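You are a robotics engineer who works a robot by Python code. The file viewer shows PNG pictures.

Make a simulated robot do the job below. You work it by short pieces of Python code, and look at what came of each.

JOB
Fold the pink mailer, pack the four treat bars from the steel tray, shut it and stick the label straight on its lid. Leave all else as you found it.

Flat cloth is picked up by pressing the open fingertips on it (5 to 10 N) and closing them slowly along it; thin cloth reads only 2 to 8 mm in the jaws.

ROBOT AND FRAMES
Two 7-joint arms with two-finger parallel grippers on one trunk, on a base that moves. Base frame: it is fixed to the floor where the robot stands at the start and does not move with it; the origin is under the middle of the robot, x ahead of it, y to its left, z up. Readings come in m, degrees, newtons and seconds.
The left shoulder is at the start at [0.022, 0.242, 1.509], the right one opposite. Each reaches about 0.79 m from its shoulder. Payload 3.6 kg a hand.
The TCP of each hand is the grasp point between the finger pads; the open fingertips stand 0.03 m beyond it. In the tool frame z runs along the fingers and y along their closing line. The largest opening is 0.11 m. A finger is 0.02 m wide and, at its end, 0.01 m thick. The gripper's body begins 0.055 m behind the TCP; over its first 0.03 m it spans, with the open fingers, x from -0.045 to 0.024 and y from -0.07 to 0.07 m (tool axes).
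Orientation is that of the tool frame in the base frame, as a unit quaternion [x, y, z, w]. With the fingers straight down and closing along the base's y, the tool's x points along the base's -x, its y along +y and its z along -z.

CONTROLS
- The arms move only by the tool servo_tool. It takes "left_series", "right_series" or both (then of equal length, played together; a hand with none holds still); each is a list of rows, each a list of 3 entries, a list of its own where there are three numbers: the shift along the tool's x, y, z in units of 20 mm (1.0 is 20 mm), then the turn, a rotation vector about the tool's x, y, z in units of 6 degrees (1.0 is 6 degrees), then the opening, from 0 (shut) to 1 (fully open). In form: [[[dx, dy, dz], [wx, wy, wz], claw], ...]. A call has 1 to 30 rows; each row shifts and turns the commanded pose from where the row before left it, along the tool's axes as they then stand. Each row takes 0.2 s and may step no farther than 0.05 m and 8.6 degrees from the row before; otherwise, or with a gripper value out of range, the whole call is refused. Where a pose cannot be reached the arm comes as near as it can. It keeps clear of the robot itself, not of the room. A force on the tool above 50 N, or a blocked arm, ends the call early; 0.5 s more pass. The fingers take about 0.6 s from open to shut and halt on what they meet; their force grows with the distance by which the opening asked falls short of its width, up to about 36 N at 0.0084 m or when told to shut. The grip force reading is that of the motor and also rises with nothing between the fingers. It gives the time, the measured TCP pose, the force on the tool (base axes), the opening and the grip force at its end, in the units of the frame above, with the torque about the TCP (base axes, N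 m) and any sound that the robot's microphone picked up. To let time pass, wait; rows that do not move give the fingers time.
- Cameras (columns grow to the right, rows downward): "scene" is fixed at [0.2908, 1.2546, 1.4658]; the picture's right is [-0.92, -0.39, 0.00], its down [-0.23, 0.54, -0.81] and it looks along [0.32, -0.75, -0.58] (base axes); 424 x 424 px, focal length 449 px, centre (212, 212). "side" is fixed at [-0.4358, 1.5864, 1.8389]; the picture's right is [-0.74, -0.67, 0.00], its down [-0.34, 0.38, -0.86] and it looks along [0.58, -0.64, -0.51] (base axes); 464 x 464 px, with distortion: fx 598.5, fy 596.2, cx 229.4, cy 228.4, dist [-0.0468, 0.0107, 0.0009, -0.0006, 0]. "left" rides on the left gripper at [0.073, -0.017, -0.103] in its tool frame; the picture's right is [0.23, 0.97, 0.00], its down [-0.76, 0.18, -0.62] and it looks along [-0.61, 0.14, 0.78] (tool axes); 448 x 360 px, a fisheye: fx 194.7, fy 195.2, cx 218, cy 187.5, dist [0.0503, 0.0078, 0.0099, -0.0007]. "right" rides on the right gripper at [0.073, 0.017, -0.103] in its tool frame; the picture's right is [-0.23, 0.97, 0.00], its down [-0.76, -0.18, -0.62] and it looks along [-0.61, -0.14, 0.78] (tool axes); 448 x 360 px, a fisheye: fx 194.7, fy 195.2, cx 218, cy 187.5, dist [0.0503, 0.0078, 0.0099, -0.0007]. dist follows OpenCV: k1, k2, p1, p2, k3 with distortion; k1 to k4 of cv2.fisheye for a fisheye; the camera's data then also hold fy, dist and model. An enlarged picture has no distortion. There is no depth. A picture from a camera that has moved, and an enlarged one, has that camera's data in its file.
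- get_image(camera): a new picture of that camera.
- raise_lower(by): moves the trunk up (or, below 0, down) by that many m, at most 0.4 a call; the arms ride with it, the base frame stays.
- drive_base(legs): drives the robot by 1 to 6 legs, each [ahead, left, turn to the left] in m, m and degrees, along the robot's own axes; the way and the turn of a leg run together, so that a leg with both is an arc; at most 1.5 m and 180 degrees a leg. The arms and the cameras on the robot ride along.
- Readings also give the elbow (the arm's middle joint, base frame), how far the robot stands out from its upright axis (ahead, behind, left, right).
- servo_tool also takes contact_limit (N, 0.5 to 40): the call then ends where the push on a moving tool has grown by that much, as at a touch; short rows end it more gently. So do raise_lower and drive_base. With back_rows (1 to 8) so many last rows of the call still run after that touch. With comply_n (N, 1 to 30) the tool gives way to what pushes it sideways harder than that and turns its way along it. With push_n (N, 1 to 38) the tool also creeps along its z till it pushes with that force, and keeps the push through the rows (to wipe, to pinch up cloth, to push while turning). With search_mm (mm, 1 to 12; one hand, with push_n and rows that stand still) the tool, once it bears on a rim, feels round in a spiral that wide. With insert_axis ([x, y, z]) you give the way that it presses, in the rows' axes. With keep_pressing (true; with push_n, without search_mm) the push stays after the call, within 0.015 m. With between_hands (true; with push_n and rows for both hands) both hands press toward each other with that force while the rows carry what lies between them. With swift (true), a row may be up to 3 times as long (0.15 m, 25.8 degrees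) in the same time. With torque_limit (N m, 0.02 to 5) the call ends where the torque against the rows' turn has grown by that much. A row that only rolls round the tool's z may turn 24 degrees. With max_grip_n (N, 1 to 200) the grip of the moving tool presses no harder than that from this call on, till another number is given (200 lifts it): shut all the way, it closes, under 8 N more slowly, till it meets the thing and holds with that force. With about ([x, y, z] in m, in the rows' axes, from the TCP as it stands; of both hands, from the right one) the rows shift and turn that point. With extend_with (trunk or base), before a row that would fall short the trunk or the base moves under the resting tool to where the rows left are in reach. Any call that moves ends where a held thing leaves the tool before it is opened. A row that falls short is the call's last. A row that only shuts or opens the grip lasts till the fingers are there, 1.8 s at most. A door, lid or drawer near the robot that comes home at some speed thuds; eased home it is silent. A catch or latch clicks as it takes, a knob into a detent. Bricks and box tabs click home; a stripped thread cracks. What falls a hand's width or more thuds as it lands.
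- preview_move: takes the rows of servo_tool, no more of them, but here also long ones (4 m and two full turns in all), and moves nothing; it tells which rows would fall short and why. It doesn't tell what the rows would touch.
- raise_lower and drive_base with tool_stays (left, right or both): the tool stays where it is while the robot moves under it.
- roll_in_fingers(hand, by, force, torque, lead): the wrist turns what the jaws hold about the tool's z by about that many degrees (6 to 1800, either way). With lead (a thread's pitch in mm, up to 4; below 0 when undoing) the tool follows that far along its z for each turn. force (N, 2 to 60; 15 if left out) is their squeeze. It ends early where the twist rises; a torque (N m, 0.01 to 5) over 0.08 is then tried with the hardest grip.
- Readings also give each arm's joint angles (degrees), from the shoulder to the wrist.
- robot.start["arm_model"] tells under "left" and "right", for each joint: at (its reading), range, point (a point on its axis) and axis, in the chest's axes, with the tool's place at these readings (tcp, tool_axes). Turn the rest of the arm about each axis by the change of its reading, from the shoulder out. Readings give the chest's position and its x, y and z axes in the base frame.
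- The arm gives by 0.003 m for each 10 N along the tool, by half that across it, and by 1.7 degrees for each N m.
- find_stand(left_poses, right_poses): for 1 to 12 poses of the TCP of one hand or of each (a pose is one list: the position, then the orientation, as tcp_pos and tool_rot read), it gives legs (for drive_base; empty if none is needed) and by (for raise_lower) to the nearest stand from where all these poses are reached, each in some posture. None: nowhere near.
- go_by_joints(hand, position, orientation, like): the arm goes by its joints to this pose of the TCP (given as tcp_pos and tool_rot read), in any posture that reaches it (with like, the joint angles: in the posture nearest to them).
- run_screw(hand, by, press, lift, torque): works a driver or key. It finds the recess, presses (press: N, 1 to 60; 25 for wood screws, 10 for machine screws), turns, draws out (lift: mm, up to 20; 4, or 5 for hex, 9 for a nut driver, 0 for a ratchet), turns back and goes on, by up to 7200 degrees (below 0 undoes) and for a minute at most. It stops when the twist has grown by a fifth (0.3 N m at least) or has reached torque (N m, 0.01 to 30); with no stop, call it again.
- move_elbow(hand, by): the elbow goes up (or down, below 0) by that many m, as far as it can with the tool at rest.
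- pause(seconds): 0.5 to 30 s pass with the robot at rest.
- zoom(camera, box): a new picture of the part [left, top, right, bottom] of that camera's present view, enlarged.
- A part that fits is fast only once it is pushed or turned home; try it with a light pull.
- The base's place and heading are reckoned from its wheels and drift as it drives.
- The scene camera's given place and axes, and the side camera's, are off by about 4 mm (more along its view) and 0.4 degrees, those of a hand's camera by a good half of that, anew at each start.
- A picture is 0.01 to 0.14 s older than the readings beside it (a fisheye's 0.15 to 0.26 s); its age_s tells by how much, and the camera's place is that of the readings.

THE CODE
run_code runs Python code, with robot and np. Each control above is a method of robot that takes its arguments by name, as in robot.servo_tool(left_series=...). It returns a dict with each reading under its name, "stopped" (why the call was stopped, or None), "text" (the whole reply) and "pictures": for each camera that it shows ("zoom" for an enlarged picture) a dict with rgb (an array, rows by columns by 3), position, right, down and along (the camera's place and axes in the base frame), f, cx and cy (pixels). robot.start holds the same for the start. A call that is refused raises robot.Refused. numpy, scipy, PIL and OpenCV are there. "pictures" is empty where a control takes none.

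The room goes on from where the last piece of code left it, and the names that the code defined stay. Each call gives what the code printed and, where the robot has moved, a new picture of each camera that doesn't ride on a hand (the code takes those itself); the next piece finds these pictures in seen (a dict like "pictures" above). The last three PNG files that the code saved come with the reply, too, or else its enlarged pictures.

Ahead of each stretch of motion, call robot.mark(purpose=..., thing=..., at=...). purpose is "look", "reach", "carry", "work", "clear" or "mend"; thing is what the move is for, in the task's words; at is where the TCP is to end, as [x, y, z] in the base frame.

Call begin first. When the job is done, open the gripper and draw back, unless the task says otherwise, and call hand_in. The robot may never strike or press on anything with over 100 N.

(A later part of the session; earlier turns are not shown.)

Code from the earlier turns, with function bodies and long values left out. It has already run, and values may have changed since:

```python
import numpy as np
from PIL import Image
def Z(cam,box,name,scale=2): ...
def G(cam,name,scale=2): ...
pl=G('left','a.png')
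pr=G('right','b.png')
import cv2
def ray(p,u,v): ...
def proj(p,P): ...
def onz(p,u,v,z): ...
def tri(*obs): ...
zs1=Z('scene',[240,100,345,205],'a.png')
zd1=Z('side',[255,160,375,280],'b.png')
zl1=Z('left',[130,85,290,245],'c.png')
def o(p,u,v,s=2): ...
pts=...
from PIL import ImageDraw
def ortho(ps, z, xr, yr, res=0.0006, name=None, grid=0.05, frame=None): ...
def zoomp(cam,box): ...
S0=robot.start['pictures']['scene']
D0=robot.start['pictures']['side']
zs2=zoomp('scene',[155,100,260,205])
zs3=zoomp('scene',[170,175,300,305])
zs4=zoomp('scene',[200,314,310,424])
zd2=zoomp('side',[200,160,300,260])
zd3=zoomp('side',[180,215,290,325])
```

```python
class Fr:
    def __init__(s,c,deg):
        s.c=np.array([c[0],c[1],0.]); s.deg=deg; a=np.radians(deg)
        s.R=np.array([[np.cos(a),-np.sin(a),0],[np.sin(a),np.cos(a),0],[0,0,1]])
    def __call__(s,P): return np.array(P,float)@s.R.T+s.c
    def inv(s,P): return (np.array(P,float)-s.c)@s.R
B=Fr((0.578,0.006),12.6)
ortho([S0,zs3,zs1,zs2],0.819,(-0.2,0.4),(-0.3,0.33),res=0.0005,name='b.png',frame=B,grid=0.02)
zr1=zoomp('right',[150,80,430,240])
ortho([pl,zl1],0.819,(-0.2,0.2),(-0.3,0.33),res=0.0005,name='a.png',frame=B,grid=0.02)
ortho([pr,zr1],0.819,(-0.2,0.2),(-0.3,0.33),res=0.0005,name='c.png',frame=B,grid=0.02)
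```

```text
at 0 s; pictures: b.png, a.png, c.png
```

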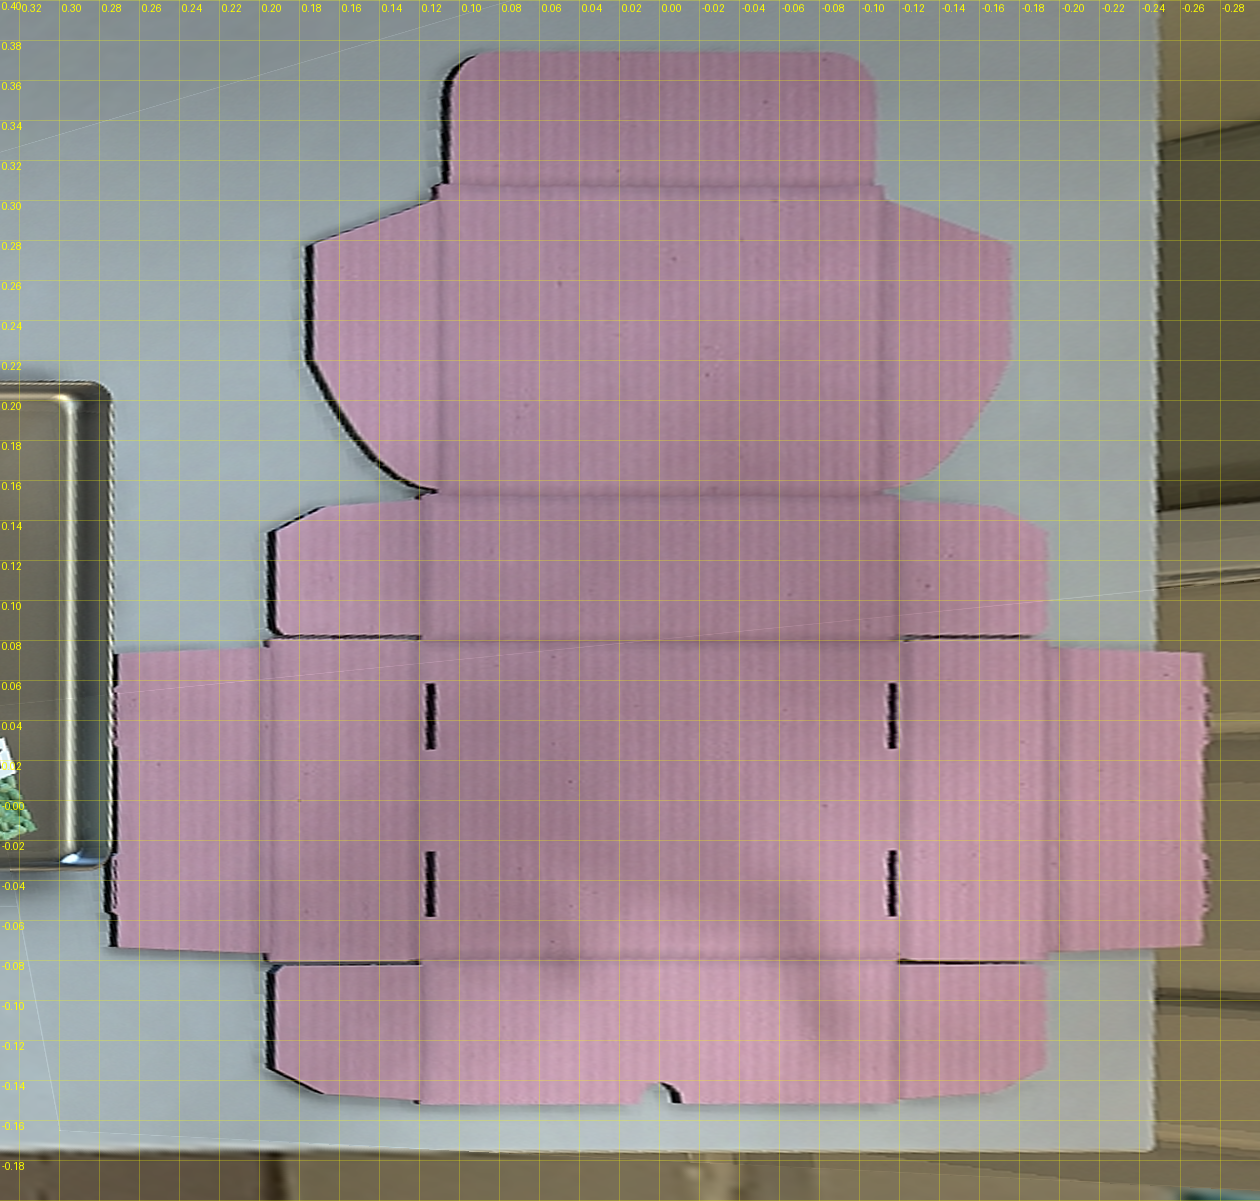

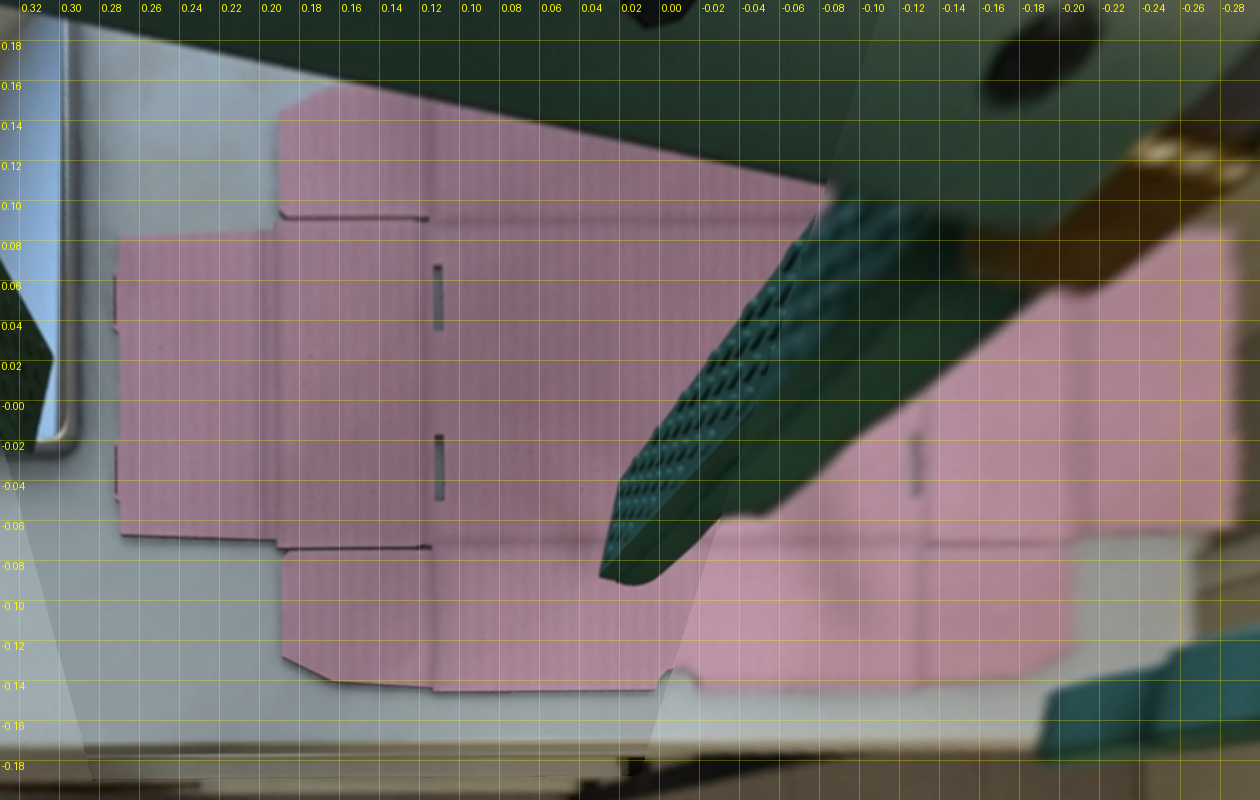

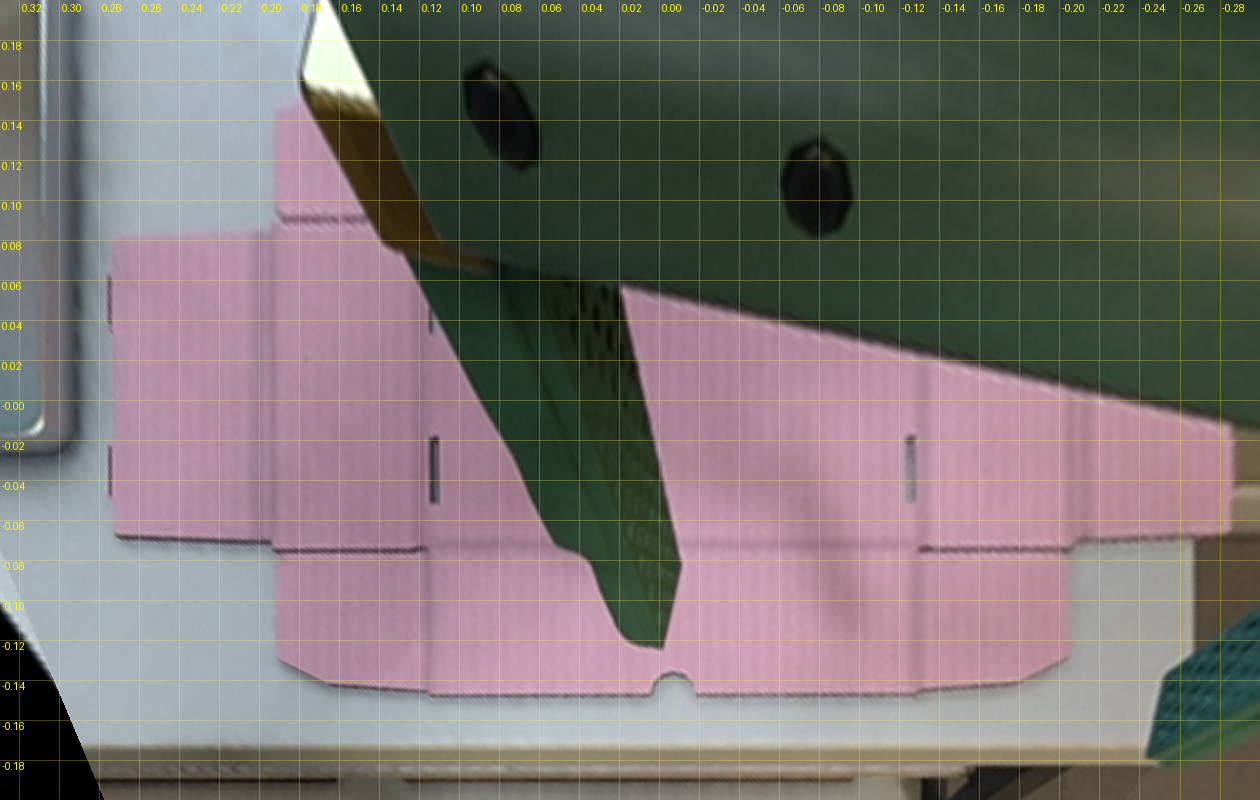

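```python
from scipy.spatial.transform import Rotation as Rot, Slerp
Z('side',[325,125,402,202],'a.png')
Z('scene',[325,50,396,121],'b.png')
Z('side',[270,30,464,224],'c.png')
def Rdown(yaw): # fingers down; yaw 0: tool x = -base x
    return Rot.from_euler('z',yaw,degrees=True)*Rot.from_quat([0,1,0,0])
def pose(p,R): return list(map(float,p))+list(map(float,R.as_quat()))
for L,Rr in [([B([0,0.1,0.85])],[B([0,-0.1,0.85])]),
             ([B([0,0.1,0.85]),B([0.1,0.2,0.85]),B([0,0.28,0.85]),B([-0.15,0.1,0.85])],[B([0,-0.1,0.85]),B([0.1,-0.2,0.85]),B([0,-0.28,0.85]),B([-0.15,-0.1,0.85])]),
             ([B([0,0.1,0.85]),B([0.25,0.18,0.85]),B([0,0.28,0.85])],[B([0,-0.1,0.85]),B([0.25,-0.18,0.85]),B([0,-0.28,0.85])])]:
    r=robot.find_stand(left_poses=[pose(p,Rdown(12.6)) for p in L],right_poses=[pose(p,Rdown(12.6)) for p in Rr])
    print(r)
```

```text
{'stopped': None, 'text': 'legs: []\nby: -0.5', 'legs': [], 'by': -0.5, 'pictures': {}}
{'stopped': None, 'text': 'legs: [[0.15, 0.0, 0.0], [0.0, 0.0, 15.0]]\nby: -0.3', 'legs': [[0.15, 0.0, 0.0], [0.0, 0.0, 15.0]], 'by': -0.3, 'pictures': {}}
{'stopped': None, 'text': 'legs: [[0.15, -0.075, 0.0], [0.0, 0.0, 15.0]]\nby: -0.5', 'legs': [[0.15, -0.075, 0.0], [0.0, 0.0, 15.0]], 'by': -0.5, 'pictures': {}}
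at 0 s; pictures: scene, side, a.png, b.png, c.png
```

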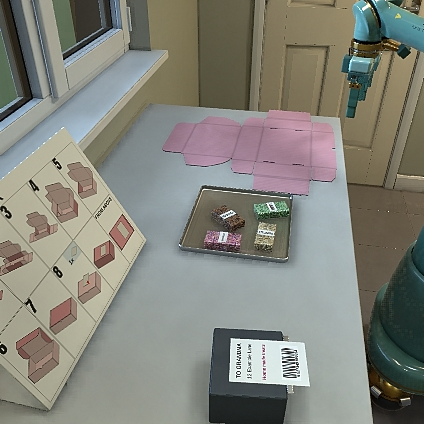

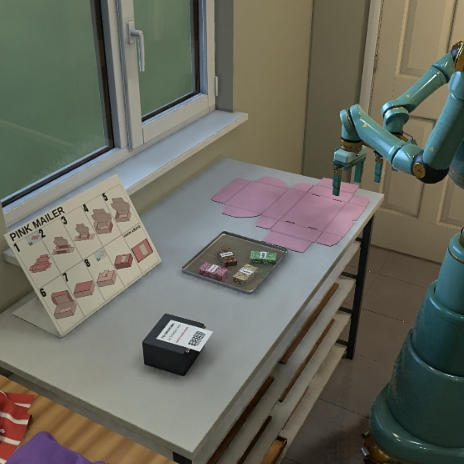

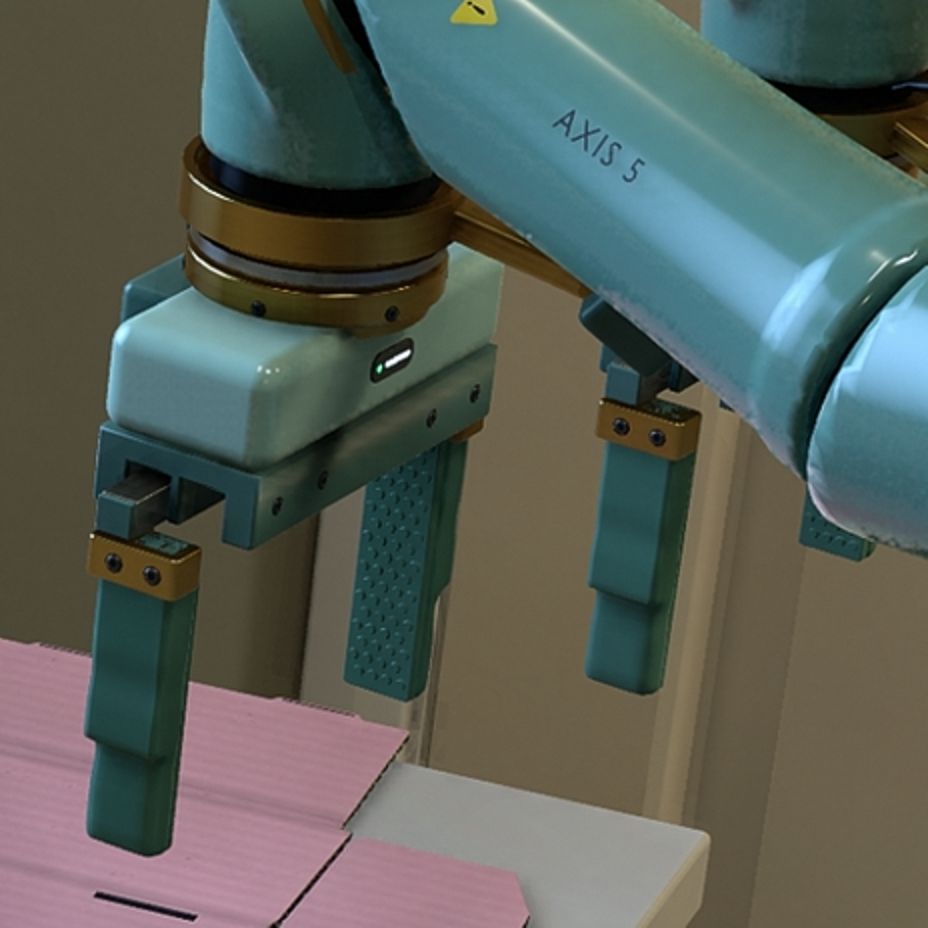

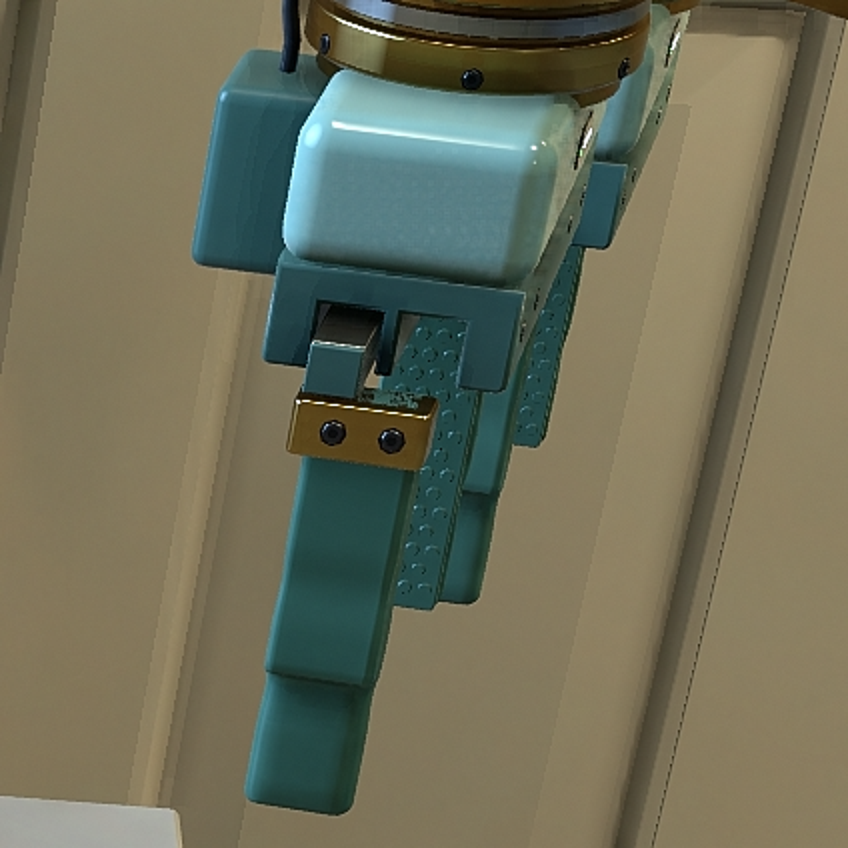

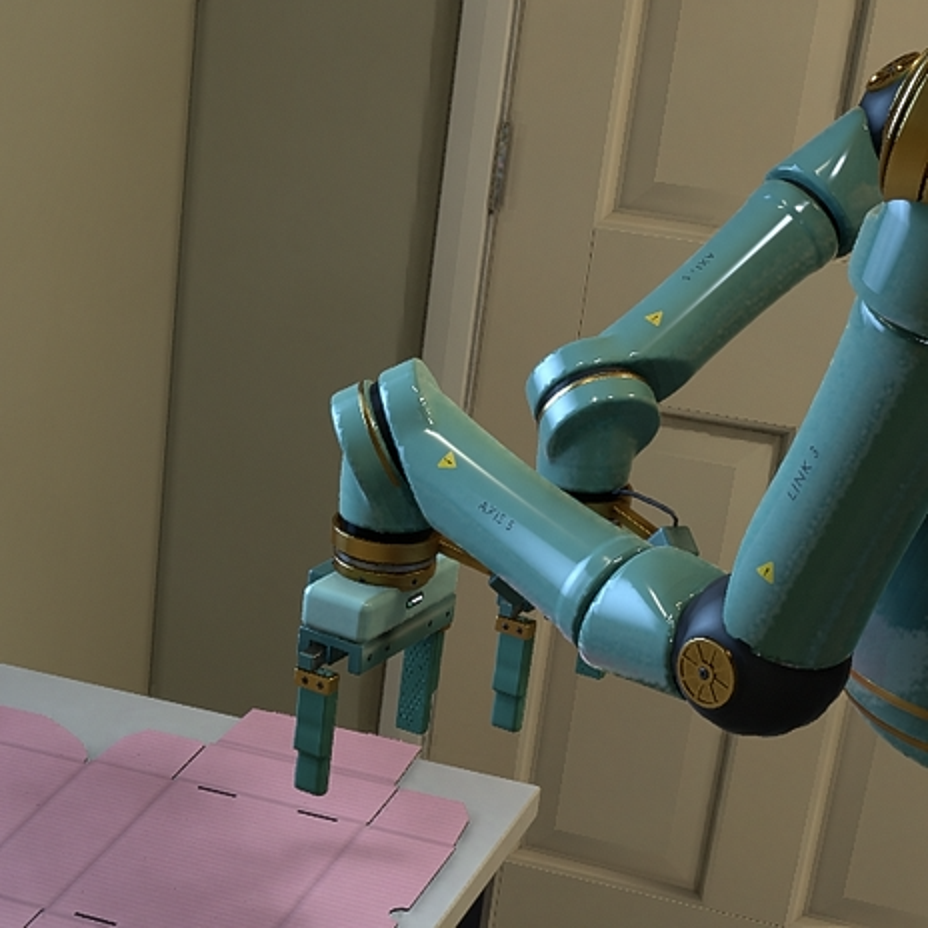

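```python
from scipy.optimize import least_squares
AM=robot.start['arm_model']
def fk(h,q):
    m=AM[h]; R=np.eye(3); t=np.zeros(3); pts=[]
    for i in range(7):
        a=np.array(m['axis'][i]); a=a/np.linalg.norm(a); p=np.array(m['point'][i])
        pts.append(R@p+t)
        Ri=Rot.from_rotvec(a*np.radians(q[i]-m['at'][i])).as_matrix()
        t=t+R@(p-Ri@p); R=R@Ri
    return R@np.array(m['tcp'])+t, R@np.array(m['tool_axes']).T, np.array(pts)
print(fk('left',AM['left']['at'])[:2])
ortho([pl],0.15,(-0.1,0.6),(-0.5,0.6),res=0.0015,name='a.png',grid=0.05)
Z('left',[110,0,330,130],'b.png')
Z('side',[220,230,464,464],'c.png')
```

```text
(array([ 0.3899,  0.1311, -0.4509]), array([[-1.    , -0.0001,  0.0051],
       [-0.0001,  1.    ,  0.    ],
       [-0.0051,  0.    , -1.    ]]))
at 0 s; pictures: a.png, b.png, c.png
```

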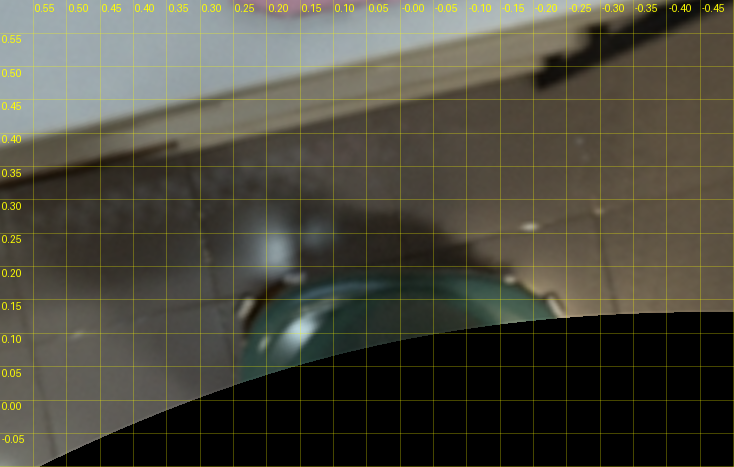

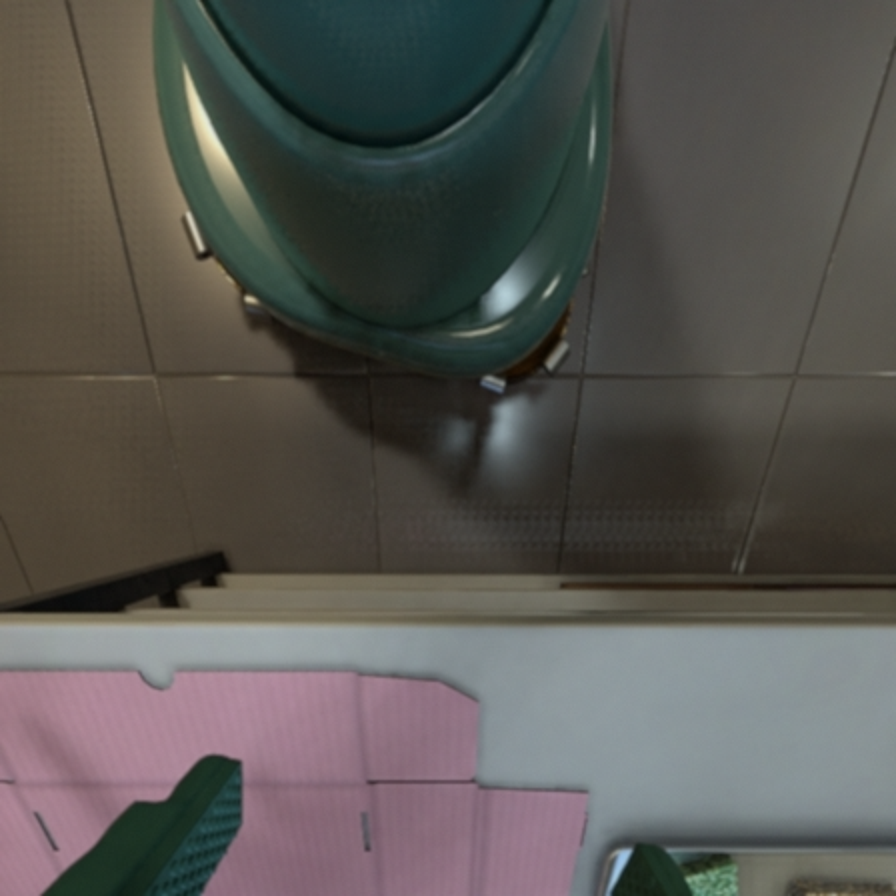

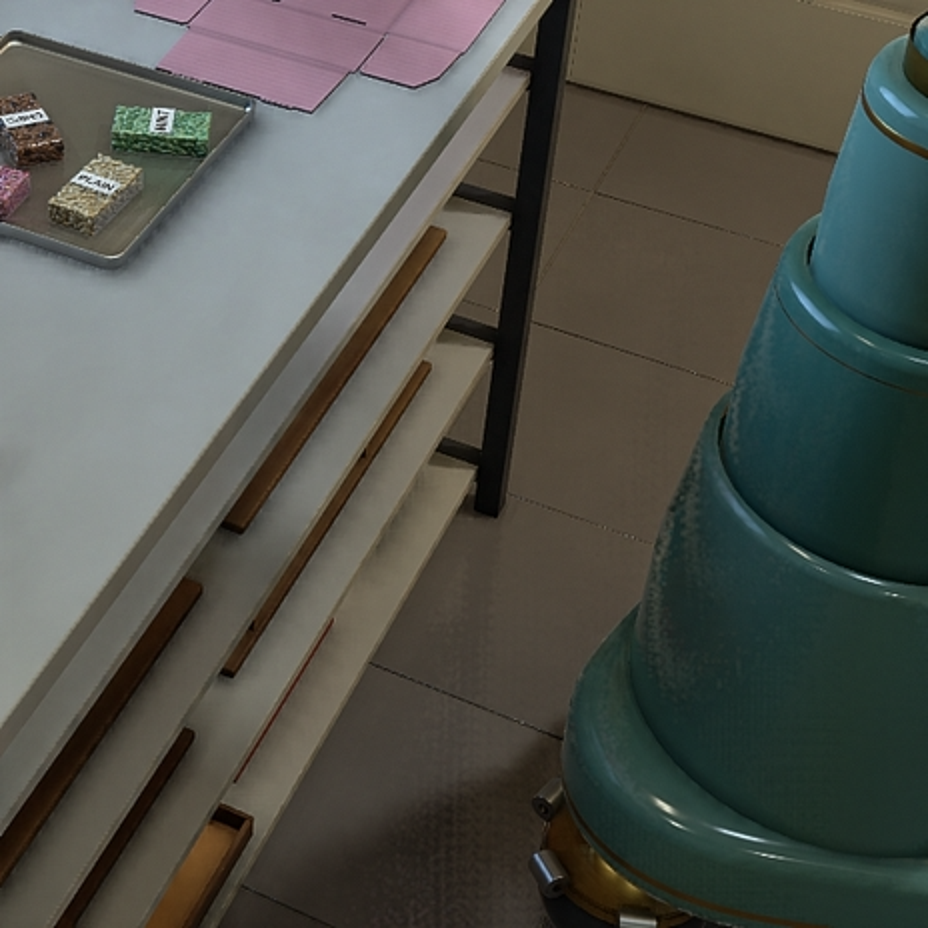

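```python
print('door',onz(S0,370,184,0),onz(S0,420,192,0))
def ik(h,p,R,chest,n=24,seed=0,q0=None):
    # chest: (pos, Rmat); returns list of (q, elbow_world)
    cp,cR=chest; pl_=cR.T@(np.array(p)-cp); Rl=cR.T@R.as_matrix()
    lo,hi=np.array(AM[h]['range']).T
    rng=np.random.default_rng(seed); out=[]
    for k in range(n):
        s=rng.uniform(lo*0.8+hi*0.2,lo*0.2+hi*0.8) if q0 is None else np.clip(np.array(q0)+rng.normal(0,10*(k>0),7),lo+1,hi-1)
        def f(q):
            a,b,_=fk(h,q); return np.r_[(a-pl_)*5,Rot.from_matrix(b.T@Rl).as_rotvec()]
        r=least_squares(f,s,bounds=(lo,hi),max_nfev=60,x_scale=50)
        if np.linalg.norm(r.fun)<0.003:
            out.append((r.x,cR@fk(h,r.x)[2][3]+cp,min((r.x-lo).min(),(hi-r.x).min())))
    return sorted(out,key=lambda a:-a[2])
def Raxes(z,y,F=None):
    z=np.array(z,float);z/=np.linalg.norm(z); y=np.array(y,float); y-=z*(y@z); y/=np.linalg.norm(y)
    M=np.stack([np.cross(y,z),y,z],1)
    if F is not None: M=F.R@M
    return Rot.from_matrix(M)
ch=(np.array([0,0,1.109]),np.eye(3))
c0=np.array([0.36,-0.025,0.82])
for nm,sg in (('front',-1),('back',1)):
  for ysgn in (1,-1):
    for a in (0,55,110):
        rad=np.array([sg*np.cos(np.radians(a)),0,np.sin(np.radians(a))]); nrm=np.array([-sg*np.sin(np.radians(a)),0,np.cos(np.radians(a))])
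        p=c0+[sg*0.079,-0.203,0]+0.045*rad
        R=Raxes([0,1,0],ysgn*nrm)
        s=ik('right',p,R,ch,n=10)
        print(nm,ysgn,a,'x=',R.as_matrix()[:,0].round(1),len(s),[(x[0].round(0),x[1].round(2)) for x in s[:2]])
```

```text
door [ 0.3243 -1.28    0.    ] [ 0.0378 -1.3052  0.    ]
front 1 0 x= [-1.  0.  0.] 3 [(array([  57.,   76., -113.,  108.,  -13.,   70.,  102.]), array([ 0.1 , -0.54,  1.04])), (array([ -22.,   32.,    9.,  108.,  157., -107.,   32.]), array([-0.05, -0.41,  0.86]))]
front 1 55 x= [-0.6  0.   0.8] 7 [(array([ -15.,   22.,   18.,  111., -104.,  121., -155.]), array([-0.03, -0.37,  0.83])), (array([ -14.,   20.,   19.,  111., -107.,  124., -156.]), array([-0.03, -0.36,  0.82]))]
front 1 110 x= [0.3 0.  0.9] 3 [(array([  45.,   75.,  -86.,  105.,  -21.,   71., -130.]), array([ 0.1 , -0.54,  1.03])), (array([  -2.,   64.,  -26.,  105.,  -48.,   77., -110.]), array([ 0.04, -0.52,  0.96]))]
front -1 0 x= [1. 0. 0.] 3 [(array([ 39.,  77., -93., 108., -18.,  70., -73.]), array([ 0.08, -0.54,  1.03])), (array([  5.,  74., -52., 108., -31.,  71., -63.]), array([ 0.05, -0.54,  1.  ]))]
front -1 55 x= [ 0.6  0.  -0.8] 7 [(array([  54.,   80., -102.,  111.,  -16.,   69.,  -13.]), array([ 0.08, -0.54,  1.05])), (array([ 41.,  80., -87., 111., -19.,  69., -10.]), array([ 0.08, -0.54,  1.05]))]
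front -1 110 x= [-0.3  0.  -0.9] 5 [(array([ -4.,  61., -21., 105., -52.,  79.,  73.]), array([ 0.03, -0.51,  0.95])), (array([  79.,   72., -128.,  105.,   -8.,   72.,   37.]), array([ 0.13, -0.53,  1.07]))]
back 1 0 x= [-1.  0.  0.] 2 [(array([ 50.,  39., -70.,  46., -47., 102., 123.]), array([ 0.23, -0.42,  0.95])), (array([  36.,   27.,  -21.,   46.,  163., -117.,   28.]), array([ 0.21, -0.38,  0.9 ]))]
back 1 55 x= [-0.6  0.  -0.8] 8 [(array([ 37.,  42., -42.,  63., -63.,  98.,  84.]), array([ 0.18, -0.44,  0.93])), (array([  73.,   47., -115.,   63., -136.,  -92.,  -67.]), array([ 0.24, -0.45,  1.03]))]
back 1 110 x= [ 0.3 -0.  -0.9] 7 [(array([ 31.,  50., -43.,  77., -55.,  89.,  32.]), array([ 0.15, -0.47,  0.93])), (array([ 26.,  46., -34.,  77., -64.,  93.,  35.]), array([ 0.14, -0.46,  0.92]))]
back -1 0 x= [1. 0. 0.] 6 [(array([ 43.,  36., -49.,  46., -66., 106., -52.]), array([ 0.22, -0.41,  0.93])), (array([ 46.,  38., -60.,  46., -56., 104., -55.]), array([ 0.22, -0.41,  0.94]))]
back -1 55 x= [0.6 0.  0.8] 6 [(array([ 34.,  39., -34.,  63., -71., 101., -94.]), array([ 0.18, -0.43,  0.91])), (array([ 35.,  40., -36.,  63., -69., 100., -94.]), array([ 0.18, -0.43,  0.92]))]
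back -1 110 x= [-0.3  0.   0.9] 3 [(array([  20.,   37.,  -16.,   77.,  -83.,  103., -141.]), array([ 0.13, -0.42,  0.88])), (array([  39.,   54.,  -58.,   77.,  -44.,   86., -153.]), array([ 0.16, -0.48,  0.96]))]
at 0 s; pictures: none, as the robot has not moved
```

```python
ST={}
def upd(r):
    for k,v in r.items():
        if k not in('pictures','text'): ST[k]=v
    return r
upd(robot.start)
def show(r=None,hands=('left','right'),F=None):
    if r is not None: upd(r)
    F=F or B
    print('t',ST['t'],'stopped:',ST.get('stopped'))
    for h in hands:
        print(' ',h,'tcp(box)',F.inv(ST[h+'_tcp_pos']),'F',np.array(ST[h+'_force'])@F.R,'T',np.array(ST[h+'_ft_torque'])@F.R,'w',ST[h+'_gripper_width'],'gf',ST[h+'_finger_force'],'\n     q',ST[h+'_joint angles'],'elbow',ST[h+'_elbow'])
def leg_to(xy,deg):
    x,y,hd=ST['robot x, y, heading']; th=np.radians(deg-hd); a=np.radians(hd)
    d=np.array([[np.cos(a),np.sin(a)],[-np.sin(a),np.cos(a)]])@(np.array(xy[:2])-[x,y])
    if abs(th)>1e-4:
        V=np.array([[np.sin(th),-(1-np.cos(th))],[1-np.cos(th),np.sin(th)]])/th; d=np.linalg.solve(V,d)
    return [float(d[0]),float(d[1]),float(deg-hd)]
tgt=B([-0.44,-0.04,0]); leg=leg_to(tgt,12.6); print(tgt,leg)
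robot.mark(purpose='reach',thing='pink mailer',at=[0.51,0.08,1.05])
r=robot.drive_base(legs=[leg]); upd(r); print(r['text'])
r=robot.raise_lower(by=-0.26,tool_stays='both'); upd(r); print(r['text'])
```

```text
[ 0.1573 -0.129   0.    ] [0.14686220340629008, -0.144501898967901, 12.5]
t: 3.5
left_tcp_pos: [0.5121, 0.0859, 1.0559]
left_tool_rot: [-0.11, 0.994, 0.0, 0.0]
left_force: [-0.2, -1.0, 0.7]
left_ft_torque: [-0.01, 0.02, 0.03]
left_gripper_width: 0.1099
left_finger_force: 0.0
left_joint angles: [13.1, -1.5, -18.6, 90.0, 49.0, -128.8, 65.4]
left_elbow: [0.2235, 0.119, 1.2101]
right_tcp_pos: [0.5693, -0.1646, 1.0076]
right_tool_rot: [-0.111, 0.994, 0.001, -0.002]
right_force: [0.5, -0.5, -0.3]
right_ft_torque: [0.01, 0.0, -0.02]
right_gripper_width: 0.1099
right_finger_force: 0.0
right_joint angles: [63.5, 22.6, -111.1, 80.2, -131.1, 66.6, -128.9]
right_elbow: [0.5088, -0.3917, 1.3673]
trunk travel left (down, up): [-0.622, 0.141]
robot x, y, heading: [0.1587, -0.1266, 12.9]
stands out: [0.451, 0.291, 0.297, 0.413]
chest position: [0.1637, -0.128, 1.5075]
chest axes: [[0.9755, 0.22, -0.0057], [-0.22, 0.9755, 0.0005], [0.0057, 0.0007, 1.0]]
t: 4.7
left_tcp_pos: [0.513, 0.0861, 1.0555]
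left_tool_rot: [-0.11, 0.994, 0.0, 0.0]
left_force: [0.2, 1.1, 0.3]
left_ft_torque: [-0.01, 0.05, -0.01]
left_gripper_width: 0.1099
left_finger_force: 0.0
left_joint angles: [13.1, -4.9, -15.2, 94.8, 51.7, -138.8, 68.6]
left_elbow: [0.2271, 0.1021, 1.1844]
left hand out of reach, approached as far as the arm can: row 1
right_tcp_pos: [0.5692, -0.1635, 1.0077]
right_tool_rot: [-0.111, 0.994, 0.001, -0.002]
right_force: [-0.5, -0.8, 0.0]
right_ft_torque: [0.04, 0.01, -0.02]
right_gripper_width: 0.1099
right_finger_force: 0.0
right_joint angles: [67.1, 24.8, -111.1, 86.1, -131.4, 69.7, -127.7]
right_elbow: [0.5173, -0.4016, 1.3523]
trunk travel left (down, up): [-0.592, 0.171]
robot x, y, heading: [0.1585, -0.1265, 12.9]
stands out: [0.451, 0.291, 0.3, 0.422]
chest position: [0.1631, -0.1267, 1.4802]
chest axes: [[0.9755, 0.22, -0.0081], [-0.22, 0.9755, -0.0001], [0.0079, 0.0019, 1.0]]
at 5 s; pictures: scene, side
```

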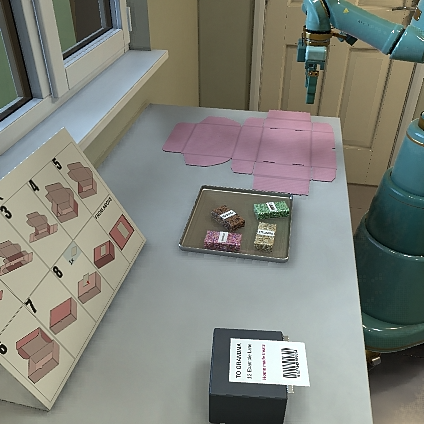

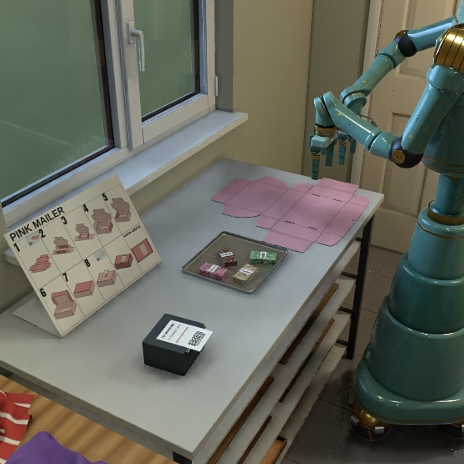

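```python
r=robot.move_elbow(hand='left',by=0.17); show(r)
r=robot.raise_lower(by=-0.09); show(r); print(ST['chest position'])
pl2=G('left','a.png'); pr2=G('right','b.png')
```

```text
t 6.7 stopped: None
  left tcp(box) [-0.0467  0.0923  1.0563] F [ 0.0758 -0.1194 -0.1   ] T [-0.0098  0.0022  0.01  ] w 0.1099 gf 0.1 
     q [63.6, 30.6, -97.6, 95.0, 88.5, -85.4, 95.1] elbow [0.3451, 0.3005, 1.3496]
  right tcp(box) [-0.0453 -0.1638  1.0073] F [0.0436 0.1952 0.5   ] T [ 0.0022  0.0098 -0.03  ] w 0.1099 gf 0.1 
     q [67.1, 24.8, -111.1, 86.2, -131.4, 69.8, -127.7] elbow [0.5168, -0.4033, 1.3488]
t 8.4 stopped: None
  left tcp(box) [-0.0481  0.0938  0.9662] F [-0.6292 -0.0643 -1.6   ] T [ 0.0065  0.0293 -0.01  ] w 0.1099 gf 0.1 
     q [60.5, 31.5, -92.5, 96.4, 87.3, -89.6, 95.9] elbow [0.3387, 0.3031, 1.2442]
  right tcp(box) [-0.047  -0.1649  0.9185] F [ 0.4225 -0.4018  0.1   ] T [-0.0163 -0.0271 -0.01  ] w 0.1099 gf 0.0 
     q [74.4, 22.6, -120.8, 87.9, -124.9, 62.3, -121.0] elbow [0.5337, -0.3901, 1.2878]
[0.1689, -0.1258, 1.3898]
at 8 s; pictures: scene, side, a.png, b.png
```

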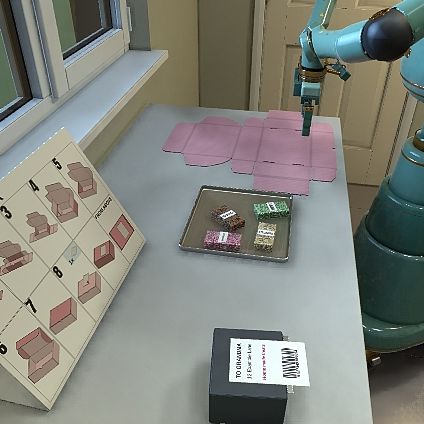

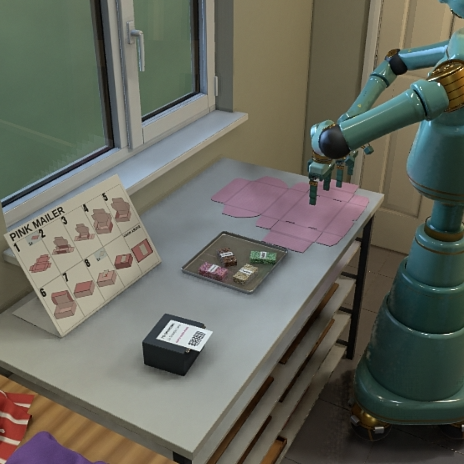

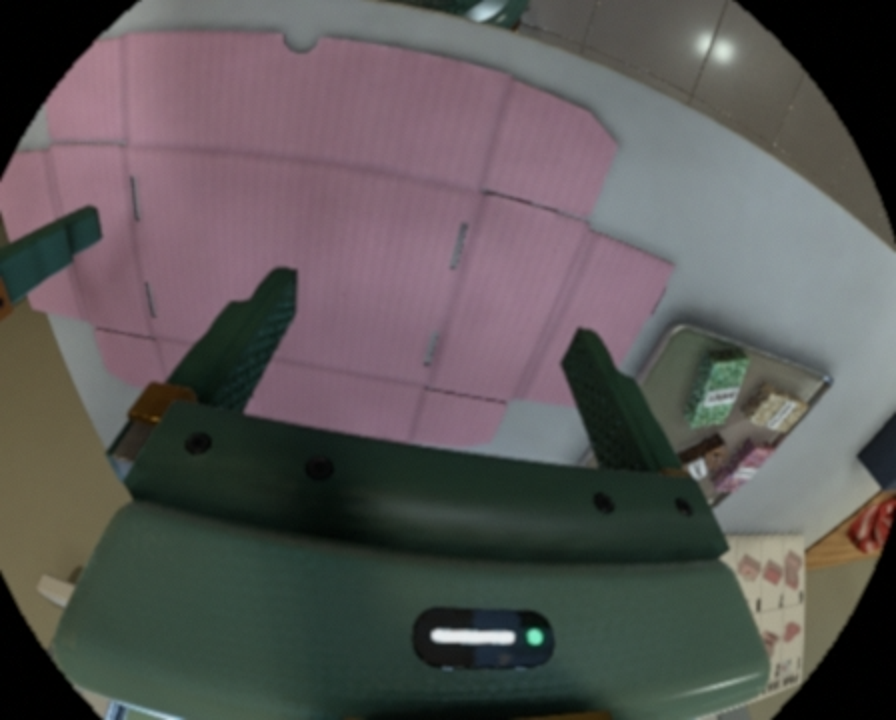

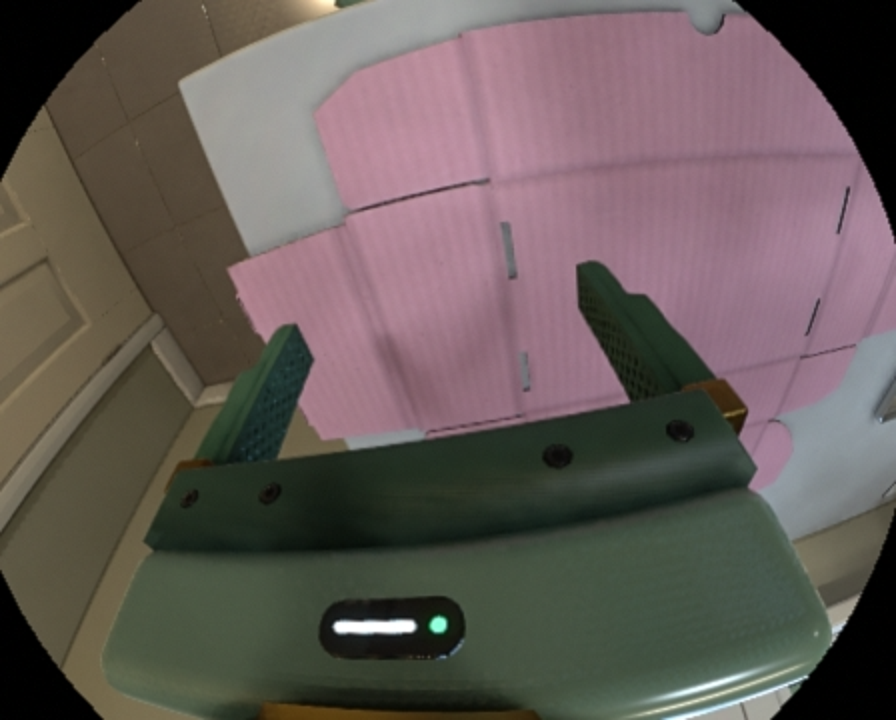

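```python
r=robot.raise_lower(by=-0.15,tool_stays='both'); show(r); print(ST['chest position'], 'out of reach' in r['text'])
pl2=robot.get_image(camera='left')['pictures']['left']; pr2=robot.get_image(camera='right')['pictures']['right']
zl2=Z('left',[40,0,280,200],'a.png'); zr2=Z('right',[200,0,440,200],'b.png')
```

```text
t 11.2 stopped: None
  left tcp(box) [-0.0481  0.0938  0.9664] F [ 0.1091  0.488  -0.5   ] T [ 0.0315  0.0032 -0.01  ] w 0.1099 gf 0.1 
     q [82.2, 37.9, -89.7, 118.2, 110.4, -106.6, 114.4] elbow [0.3768, 0.3432, 1.1738]
  right tcp(box) [-0.0465 -0.1647  0.9182] F [0.1194 0.0758 1.1   ] T [0.0217 0.0054 0.02  ] w 0.1099 gf 0.1 
     q [98.2, 31.3, -117.6, 114.1, -121.2, 76.7, -117.1] elbow [0.5717, -0.4261, 1.2332]
[0.1971, -0.1182, 1.2385] False
at 11 s; pictures: scene, side, a.png, b.png
```

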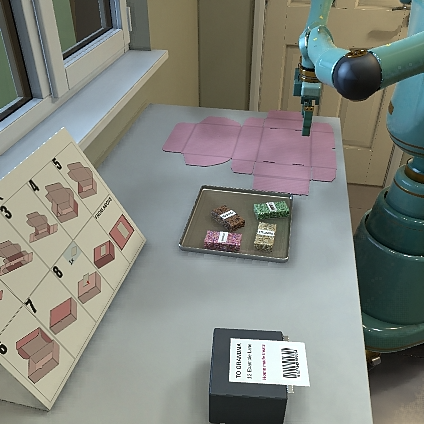

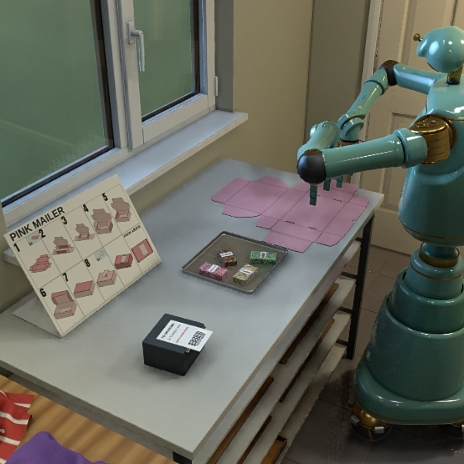

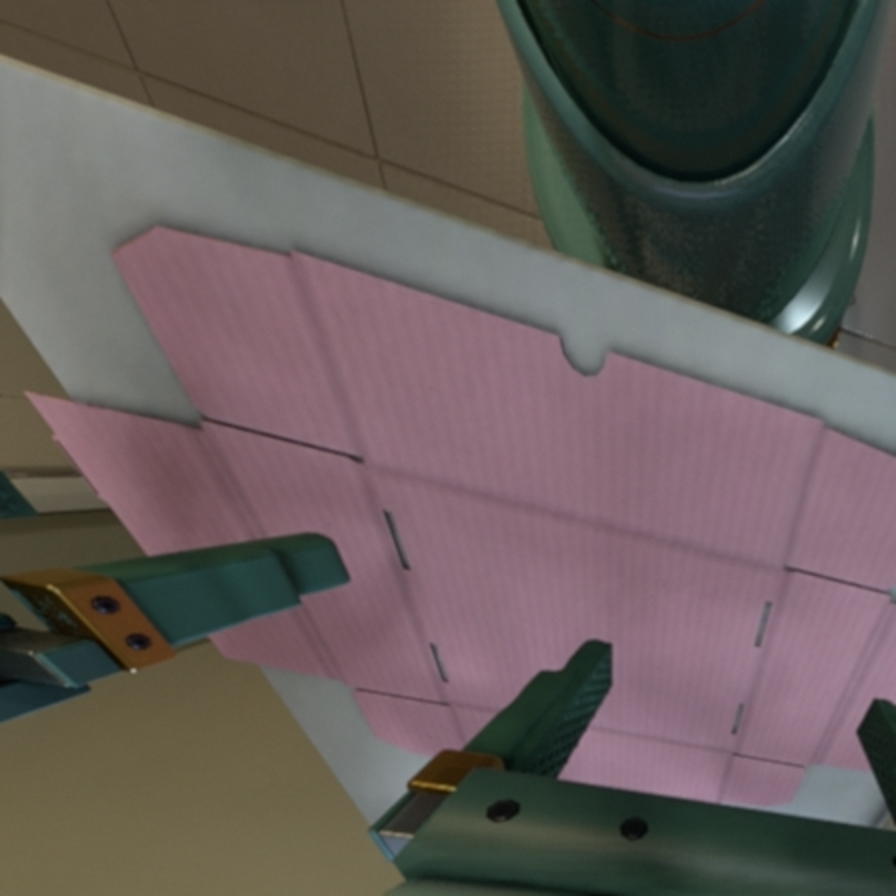

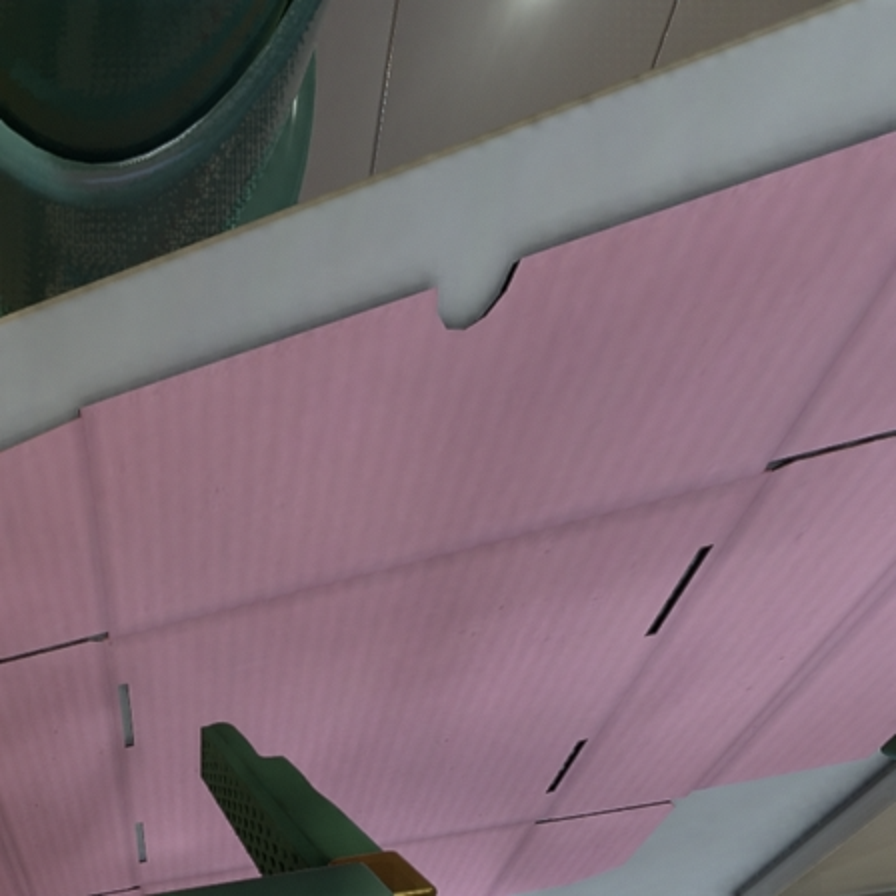

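```python
pts={
'wallR':[o(zl2,292,250),o(zr2,80,410)],
'notchR':[o(zl2,559,336),o(zr2,437,289)],
'notchL':[o(zl2,607,351),o(zr2,520,259)],
'baseFR':[o(zl2,361,459),o(zr2,107,636)],
'baseFL':[o(zl2,787,568),o(zr2,768,466)],
'slotFRf':[o(zl2,387,511),o(zr2,124,684)],
'slotFRb':[o(zl2,407,569),o(zr2,130,746)],
'slotBRf':[o(zl2,433,643),o(zr2,140,822)],
'slotBRb':[o(zl2,446,682),o(zr2,143,862)],
'slotFLf':[o(zl2,769,601),o(zr2,709,546)],
'slotFLb':[o(zl2,758,646),o(zr2,650,634)],
'slotBLf':[o(zl2,741,704),o(zr2,584,741)],
'slotBLb':[o(zl2,734,734),o(zr2,550,791)],
'baseBL':[o(zl2,733,755),o(zr2,537,822)],
}
for k,v in pts.items():
    X,e=tri(*v); print(k,B.inv(X),e)
print(ST['chest axes'])
```

```text
wallR [-0.1475 -0.1287  0.821 ] [0.0005, 0.0005]
notchR [-0.148  -0.0187  0.8217] [0.0002, 0.0002]
notchL [-0.1484  0.0034  0.8215] [0.0003, 0.0003]
baseFR [-0.076  -0.1292  0.8219] [0.0008, 0.0008]
baseFL [-0.0768  0.1179  0.8187] [0.0004, 0.0004]
slotFRf [-0.053  -0.1241  0.8224] [0.0012, 0.0012]
slotFRb [-0.0201 -0.1244  0.8215] [0.0011, 0.0011]
slotBRf [ 0.0315 -0.1234  0.8214] [0.0012, 0.0012]
slotBRb [ 0.0657 -0.1241  0.8203] [0.0013, 0.0013]
slotFLf [-0.0543  0.1118  0.8213] [0.0002, 0.0002]
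slotFLb [-0.0208  0.1131  0.8197] [0.0006, 0.0006]
slotBLf [0.0311 0.1121 0.8216] [0.0007, 0.0007]
slotBLb [0.0642 0.1134 0.82  ] [0.001, 0.001]
baseBL [0.0884 0.1179 0.82  ] [0.0013, 0.0013]
[[0.97, 0.2187, -0.1056], [-0.22, 0.9755, 0.0], [0.103, 0.0232, 0.9944]]
at 11 s; pictures: none, as the robot has not moved
```

```python
from scipy.interpolate import PchipInterpolator
M=Fr(B([0.005,-0.006,0]),12.55)
CMD={}
def meas(h): return np.array(ST[h+'_tcp_pos']),Rot.from_quat(ST[h+'_tool_rot'])
def sync(h,claw=None):
    p,R=meas(h); CMD[h]=[p,R,CMD[h][2] if (claw is None and h in CMD) else (1.0 if claw is None else claw)]
sync('left');sync('right')
def cl(w): return float(np.clip(w/0.11,0,1))
def plan(h,wps,n=None,vs=0.035,ws=7.0,ease=0.5,lin=False):
    W=[CMD[h]]
    for w in wps:
        w=list(w)+[None]*(3-len(w)); W.append([np.array(w[0],float) if w[0] is not None else W[-1][0], w[1] if w[1] is not None else W[-1][1], w[2] if w[2] is not None else W[-1][2]])
    c=[max(np.linalg.norm(b[0]-a[0])/vs,np.degrees((a[1].inv()*b[1]).magnitude())/ws,abs(b[2]-a[2])/0.35,1e-3) for a,b in zip(W,W[1:])]
    s=np.r_[0,np.cumsum(c)]
    if n is None: n=int(np.ceil(s[-1]*(1+ease*0.3)))+ (1 if ease else 0)
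    n=max(n,1)
    t=np.arange(1,n+1)/n; t=(1-ease)*t+ease*(3*t**2-2*t**3); t=np.clip(t*s[-1],0,s[-1])
    P=np.array([w[0] for w in W])
    Pp=np.stack([np.interp(t,s,P[:,i]) for i in range(3)],1) if lin or len(W)<3 else PchipInterpolator(s,P)(t)
    Rr=Slerp(s,Rot.concatenate([w[1] for w in W]))(t); C=np.interp(t,s,[w[2] for w in W])
    return [[Pp[i],Rr[i],float(C[i])] for i in range(n)]
def torows(h,seq,start=None):
    p,R,_=start or CMD[h]; rows=[]
    for q,Q,c in seq:
        d=R.inv().apply(q-p)/0.02; w=np.degrees((R.inv()*Q).as_rotvec())/6
        rows.append([[float(x) for x in d],[float(x) for x in w],float(np.clip(c,0,1))]); p,R=q,Q
    return rows
def pad(seq,n,h): 
    seq=list(seq); return seq+[seq[-1] if seq else CMD[h]]*(n-len(seq))
def run(left=None,right=None,quiet=False,**kw):
    S={h:s for h,s in(('left',left),('right',right)) if s is not None}
    n=max(len(s) for s in S.values()); S={h:pad(s,n,h) for h,s in S.items()}
    for i in range(0,n,30):
        r=robot.servo_tool(**{h+'_series':torows(h,s[i:i+30]) for h,s in S.items()},**kw); upd(r)
        extra=[l for l in r['text'].split('\n') if l.split(':')[0] not in ST and not l.startswith('at ')]
        if extra: print('  NOTE',extra)
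        if r['stopped']:
            for h,s in S.items(): sync(h,s[min(i+29,n-1)][2])
            break
        for h,s in S.items(): CMD[h]=list(s[min(i+29,n-1)])
    for h in S:
        p,R=meas(h); e=p-CMD[h][0]; a=np.degrees((CMD[h][1].inv()*R).magnitude())
        if not quiet: print('  ',h,'err mm',(e@M.R*1000).round(1),'deg',round(a,2))
    if not quiet: show(hands=tuple(S),F=M)
    return r
def prev(left=None,right=None):
    S={h:s for h,s in(('left',left),('right',right)) if s is not None}
    for h,s in S.items():
        k=int(np.ceil(len(s)/30)); s2=s[k-1::k]
        if s2[-1] is not s[-1]: s2=s2[:29]+[s[-1]]
        r=robot.preview_move(**{h+'_series':torows(h,s2)}); print('preview',h,len(s),r['text'])
def both(lw,rw,**kw):
    a=plan('left',lw,**kw); b=plan('right',rw,**kw); n=max(len(a),len(b))
    return plan('left',lw,n=n,**kw),plan('right',rw,n=n,**kw)
def tcp_for(P,R,off): return np.array(P)-R.apply(off)   # tool point 'off' at P
def sn(a): return np.sin(np.radians(a))
def cs(a): return np.cos(np.radians(a))
RH=Raxes([0,0,-1],[0,1,0],M)
RLf=Raxes([sn(3.5),0,-cs(3.5)],[cs(3.5),0,sn(3.5)],M)
wl=0.08; offL=np.array([0,-wl/2,0.03])
L,Rr=both([(tcp_for(M([-0.158,0.075,0.836]),RLf,offL),RLf,cl(wl))],[(M([0.04,-0.056,0.860]),RH,cl(0.10))])
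prev(L,Rr)
```

```text
preview left 16 every row is in reach
preview right 16 every row is in reach
at 11 s; pictures: scene, side
```

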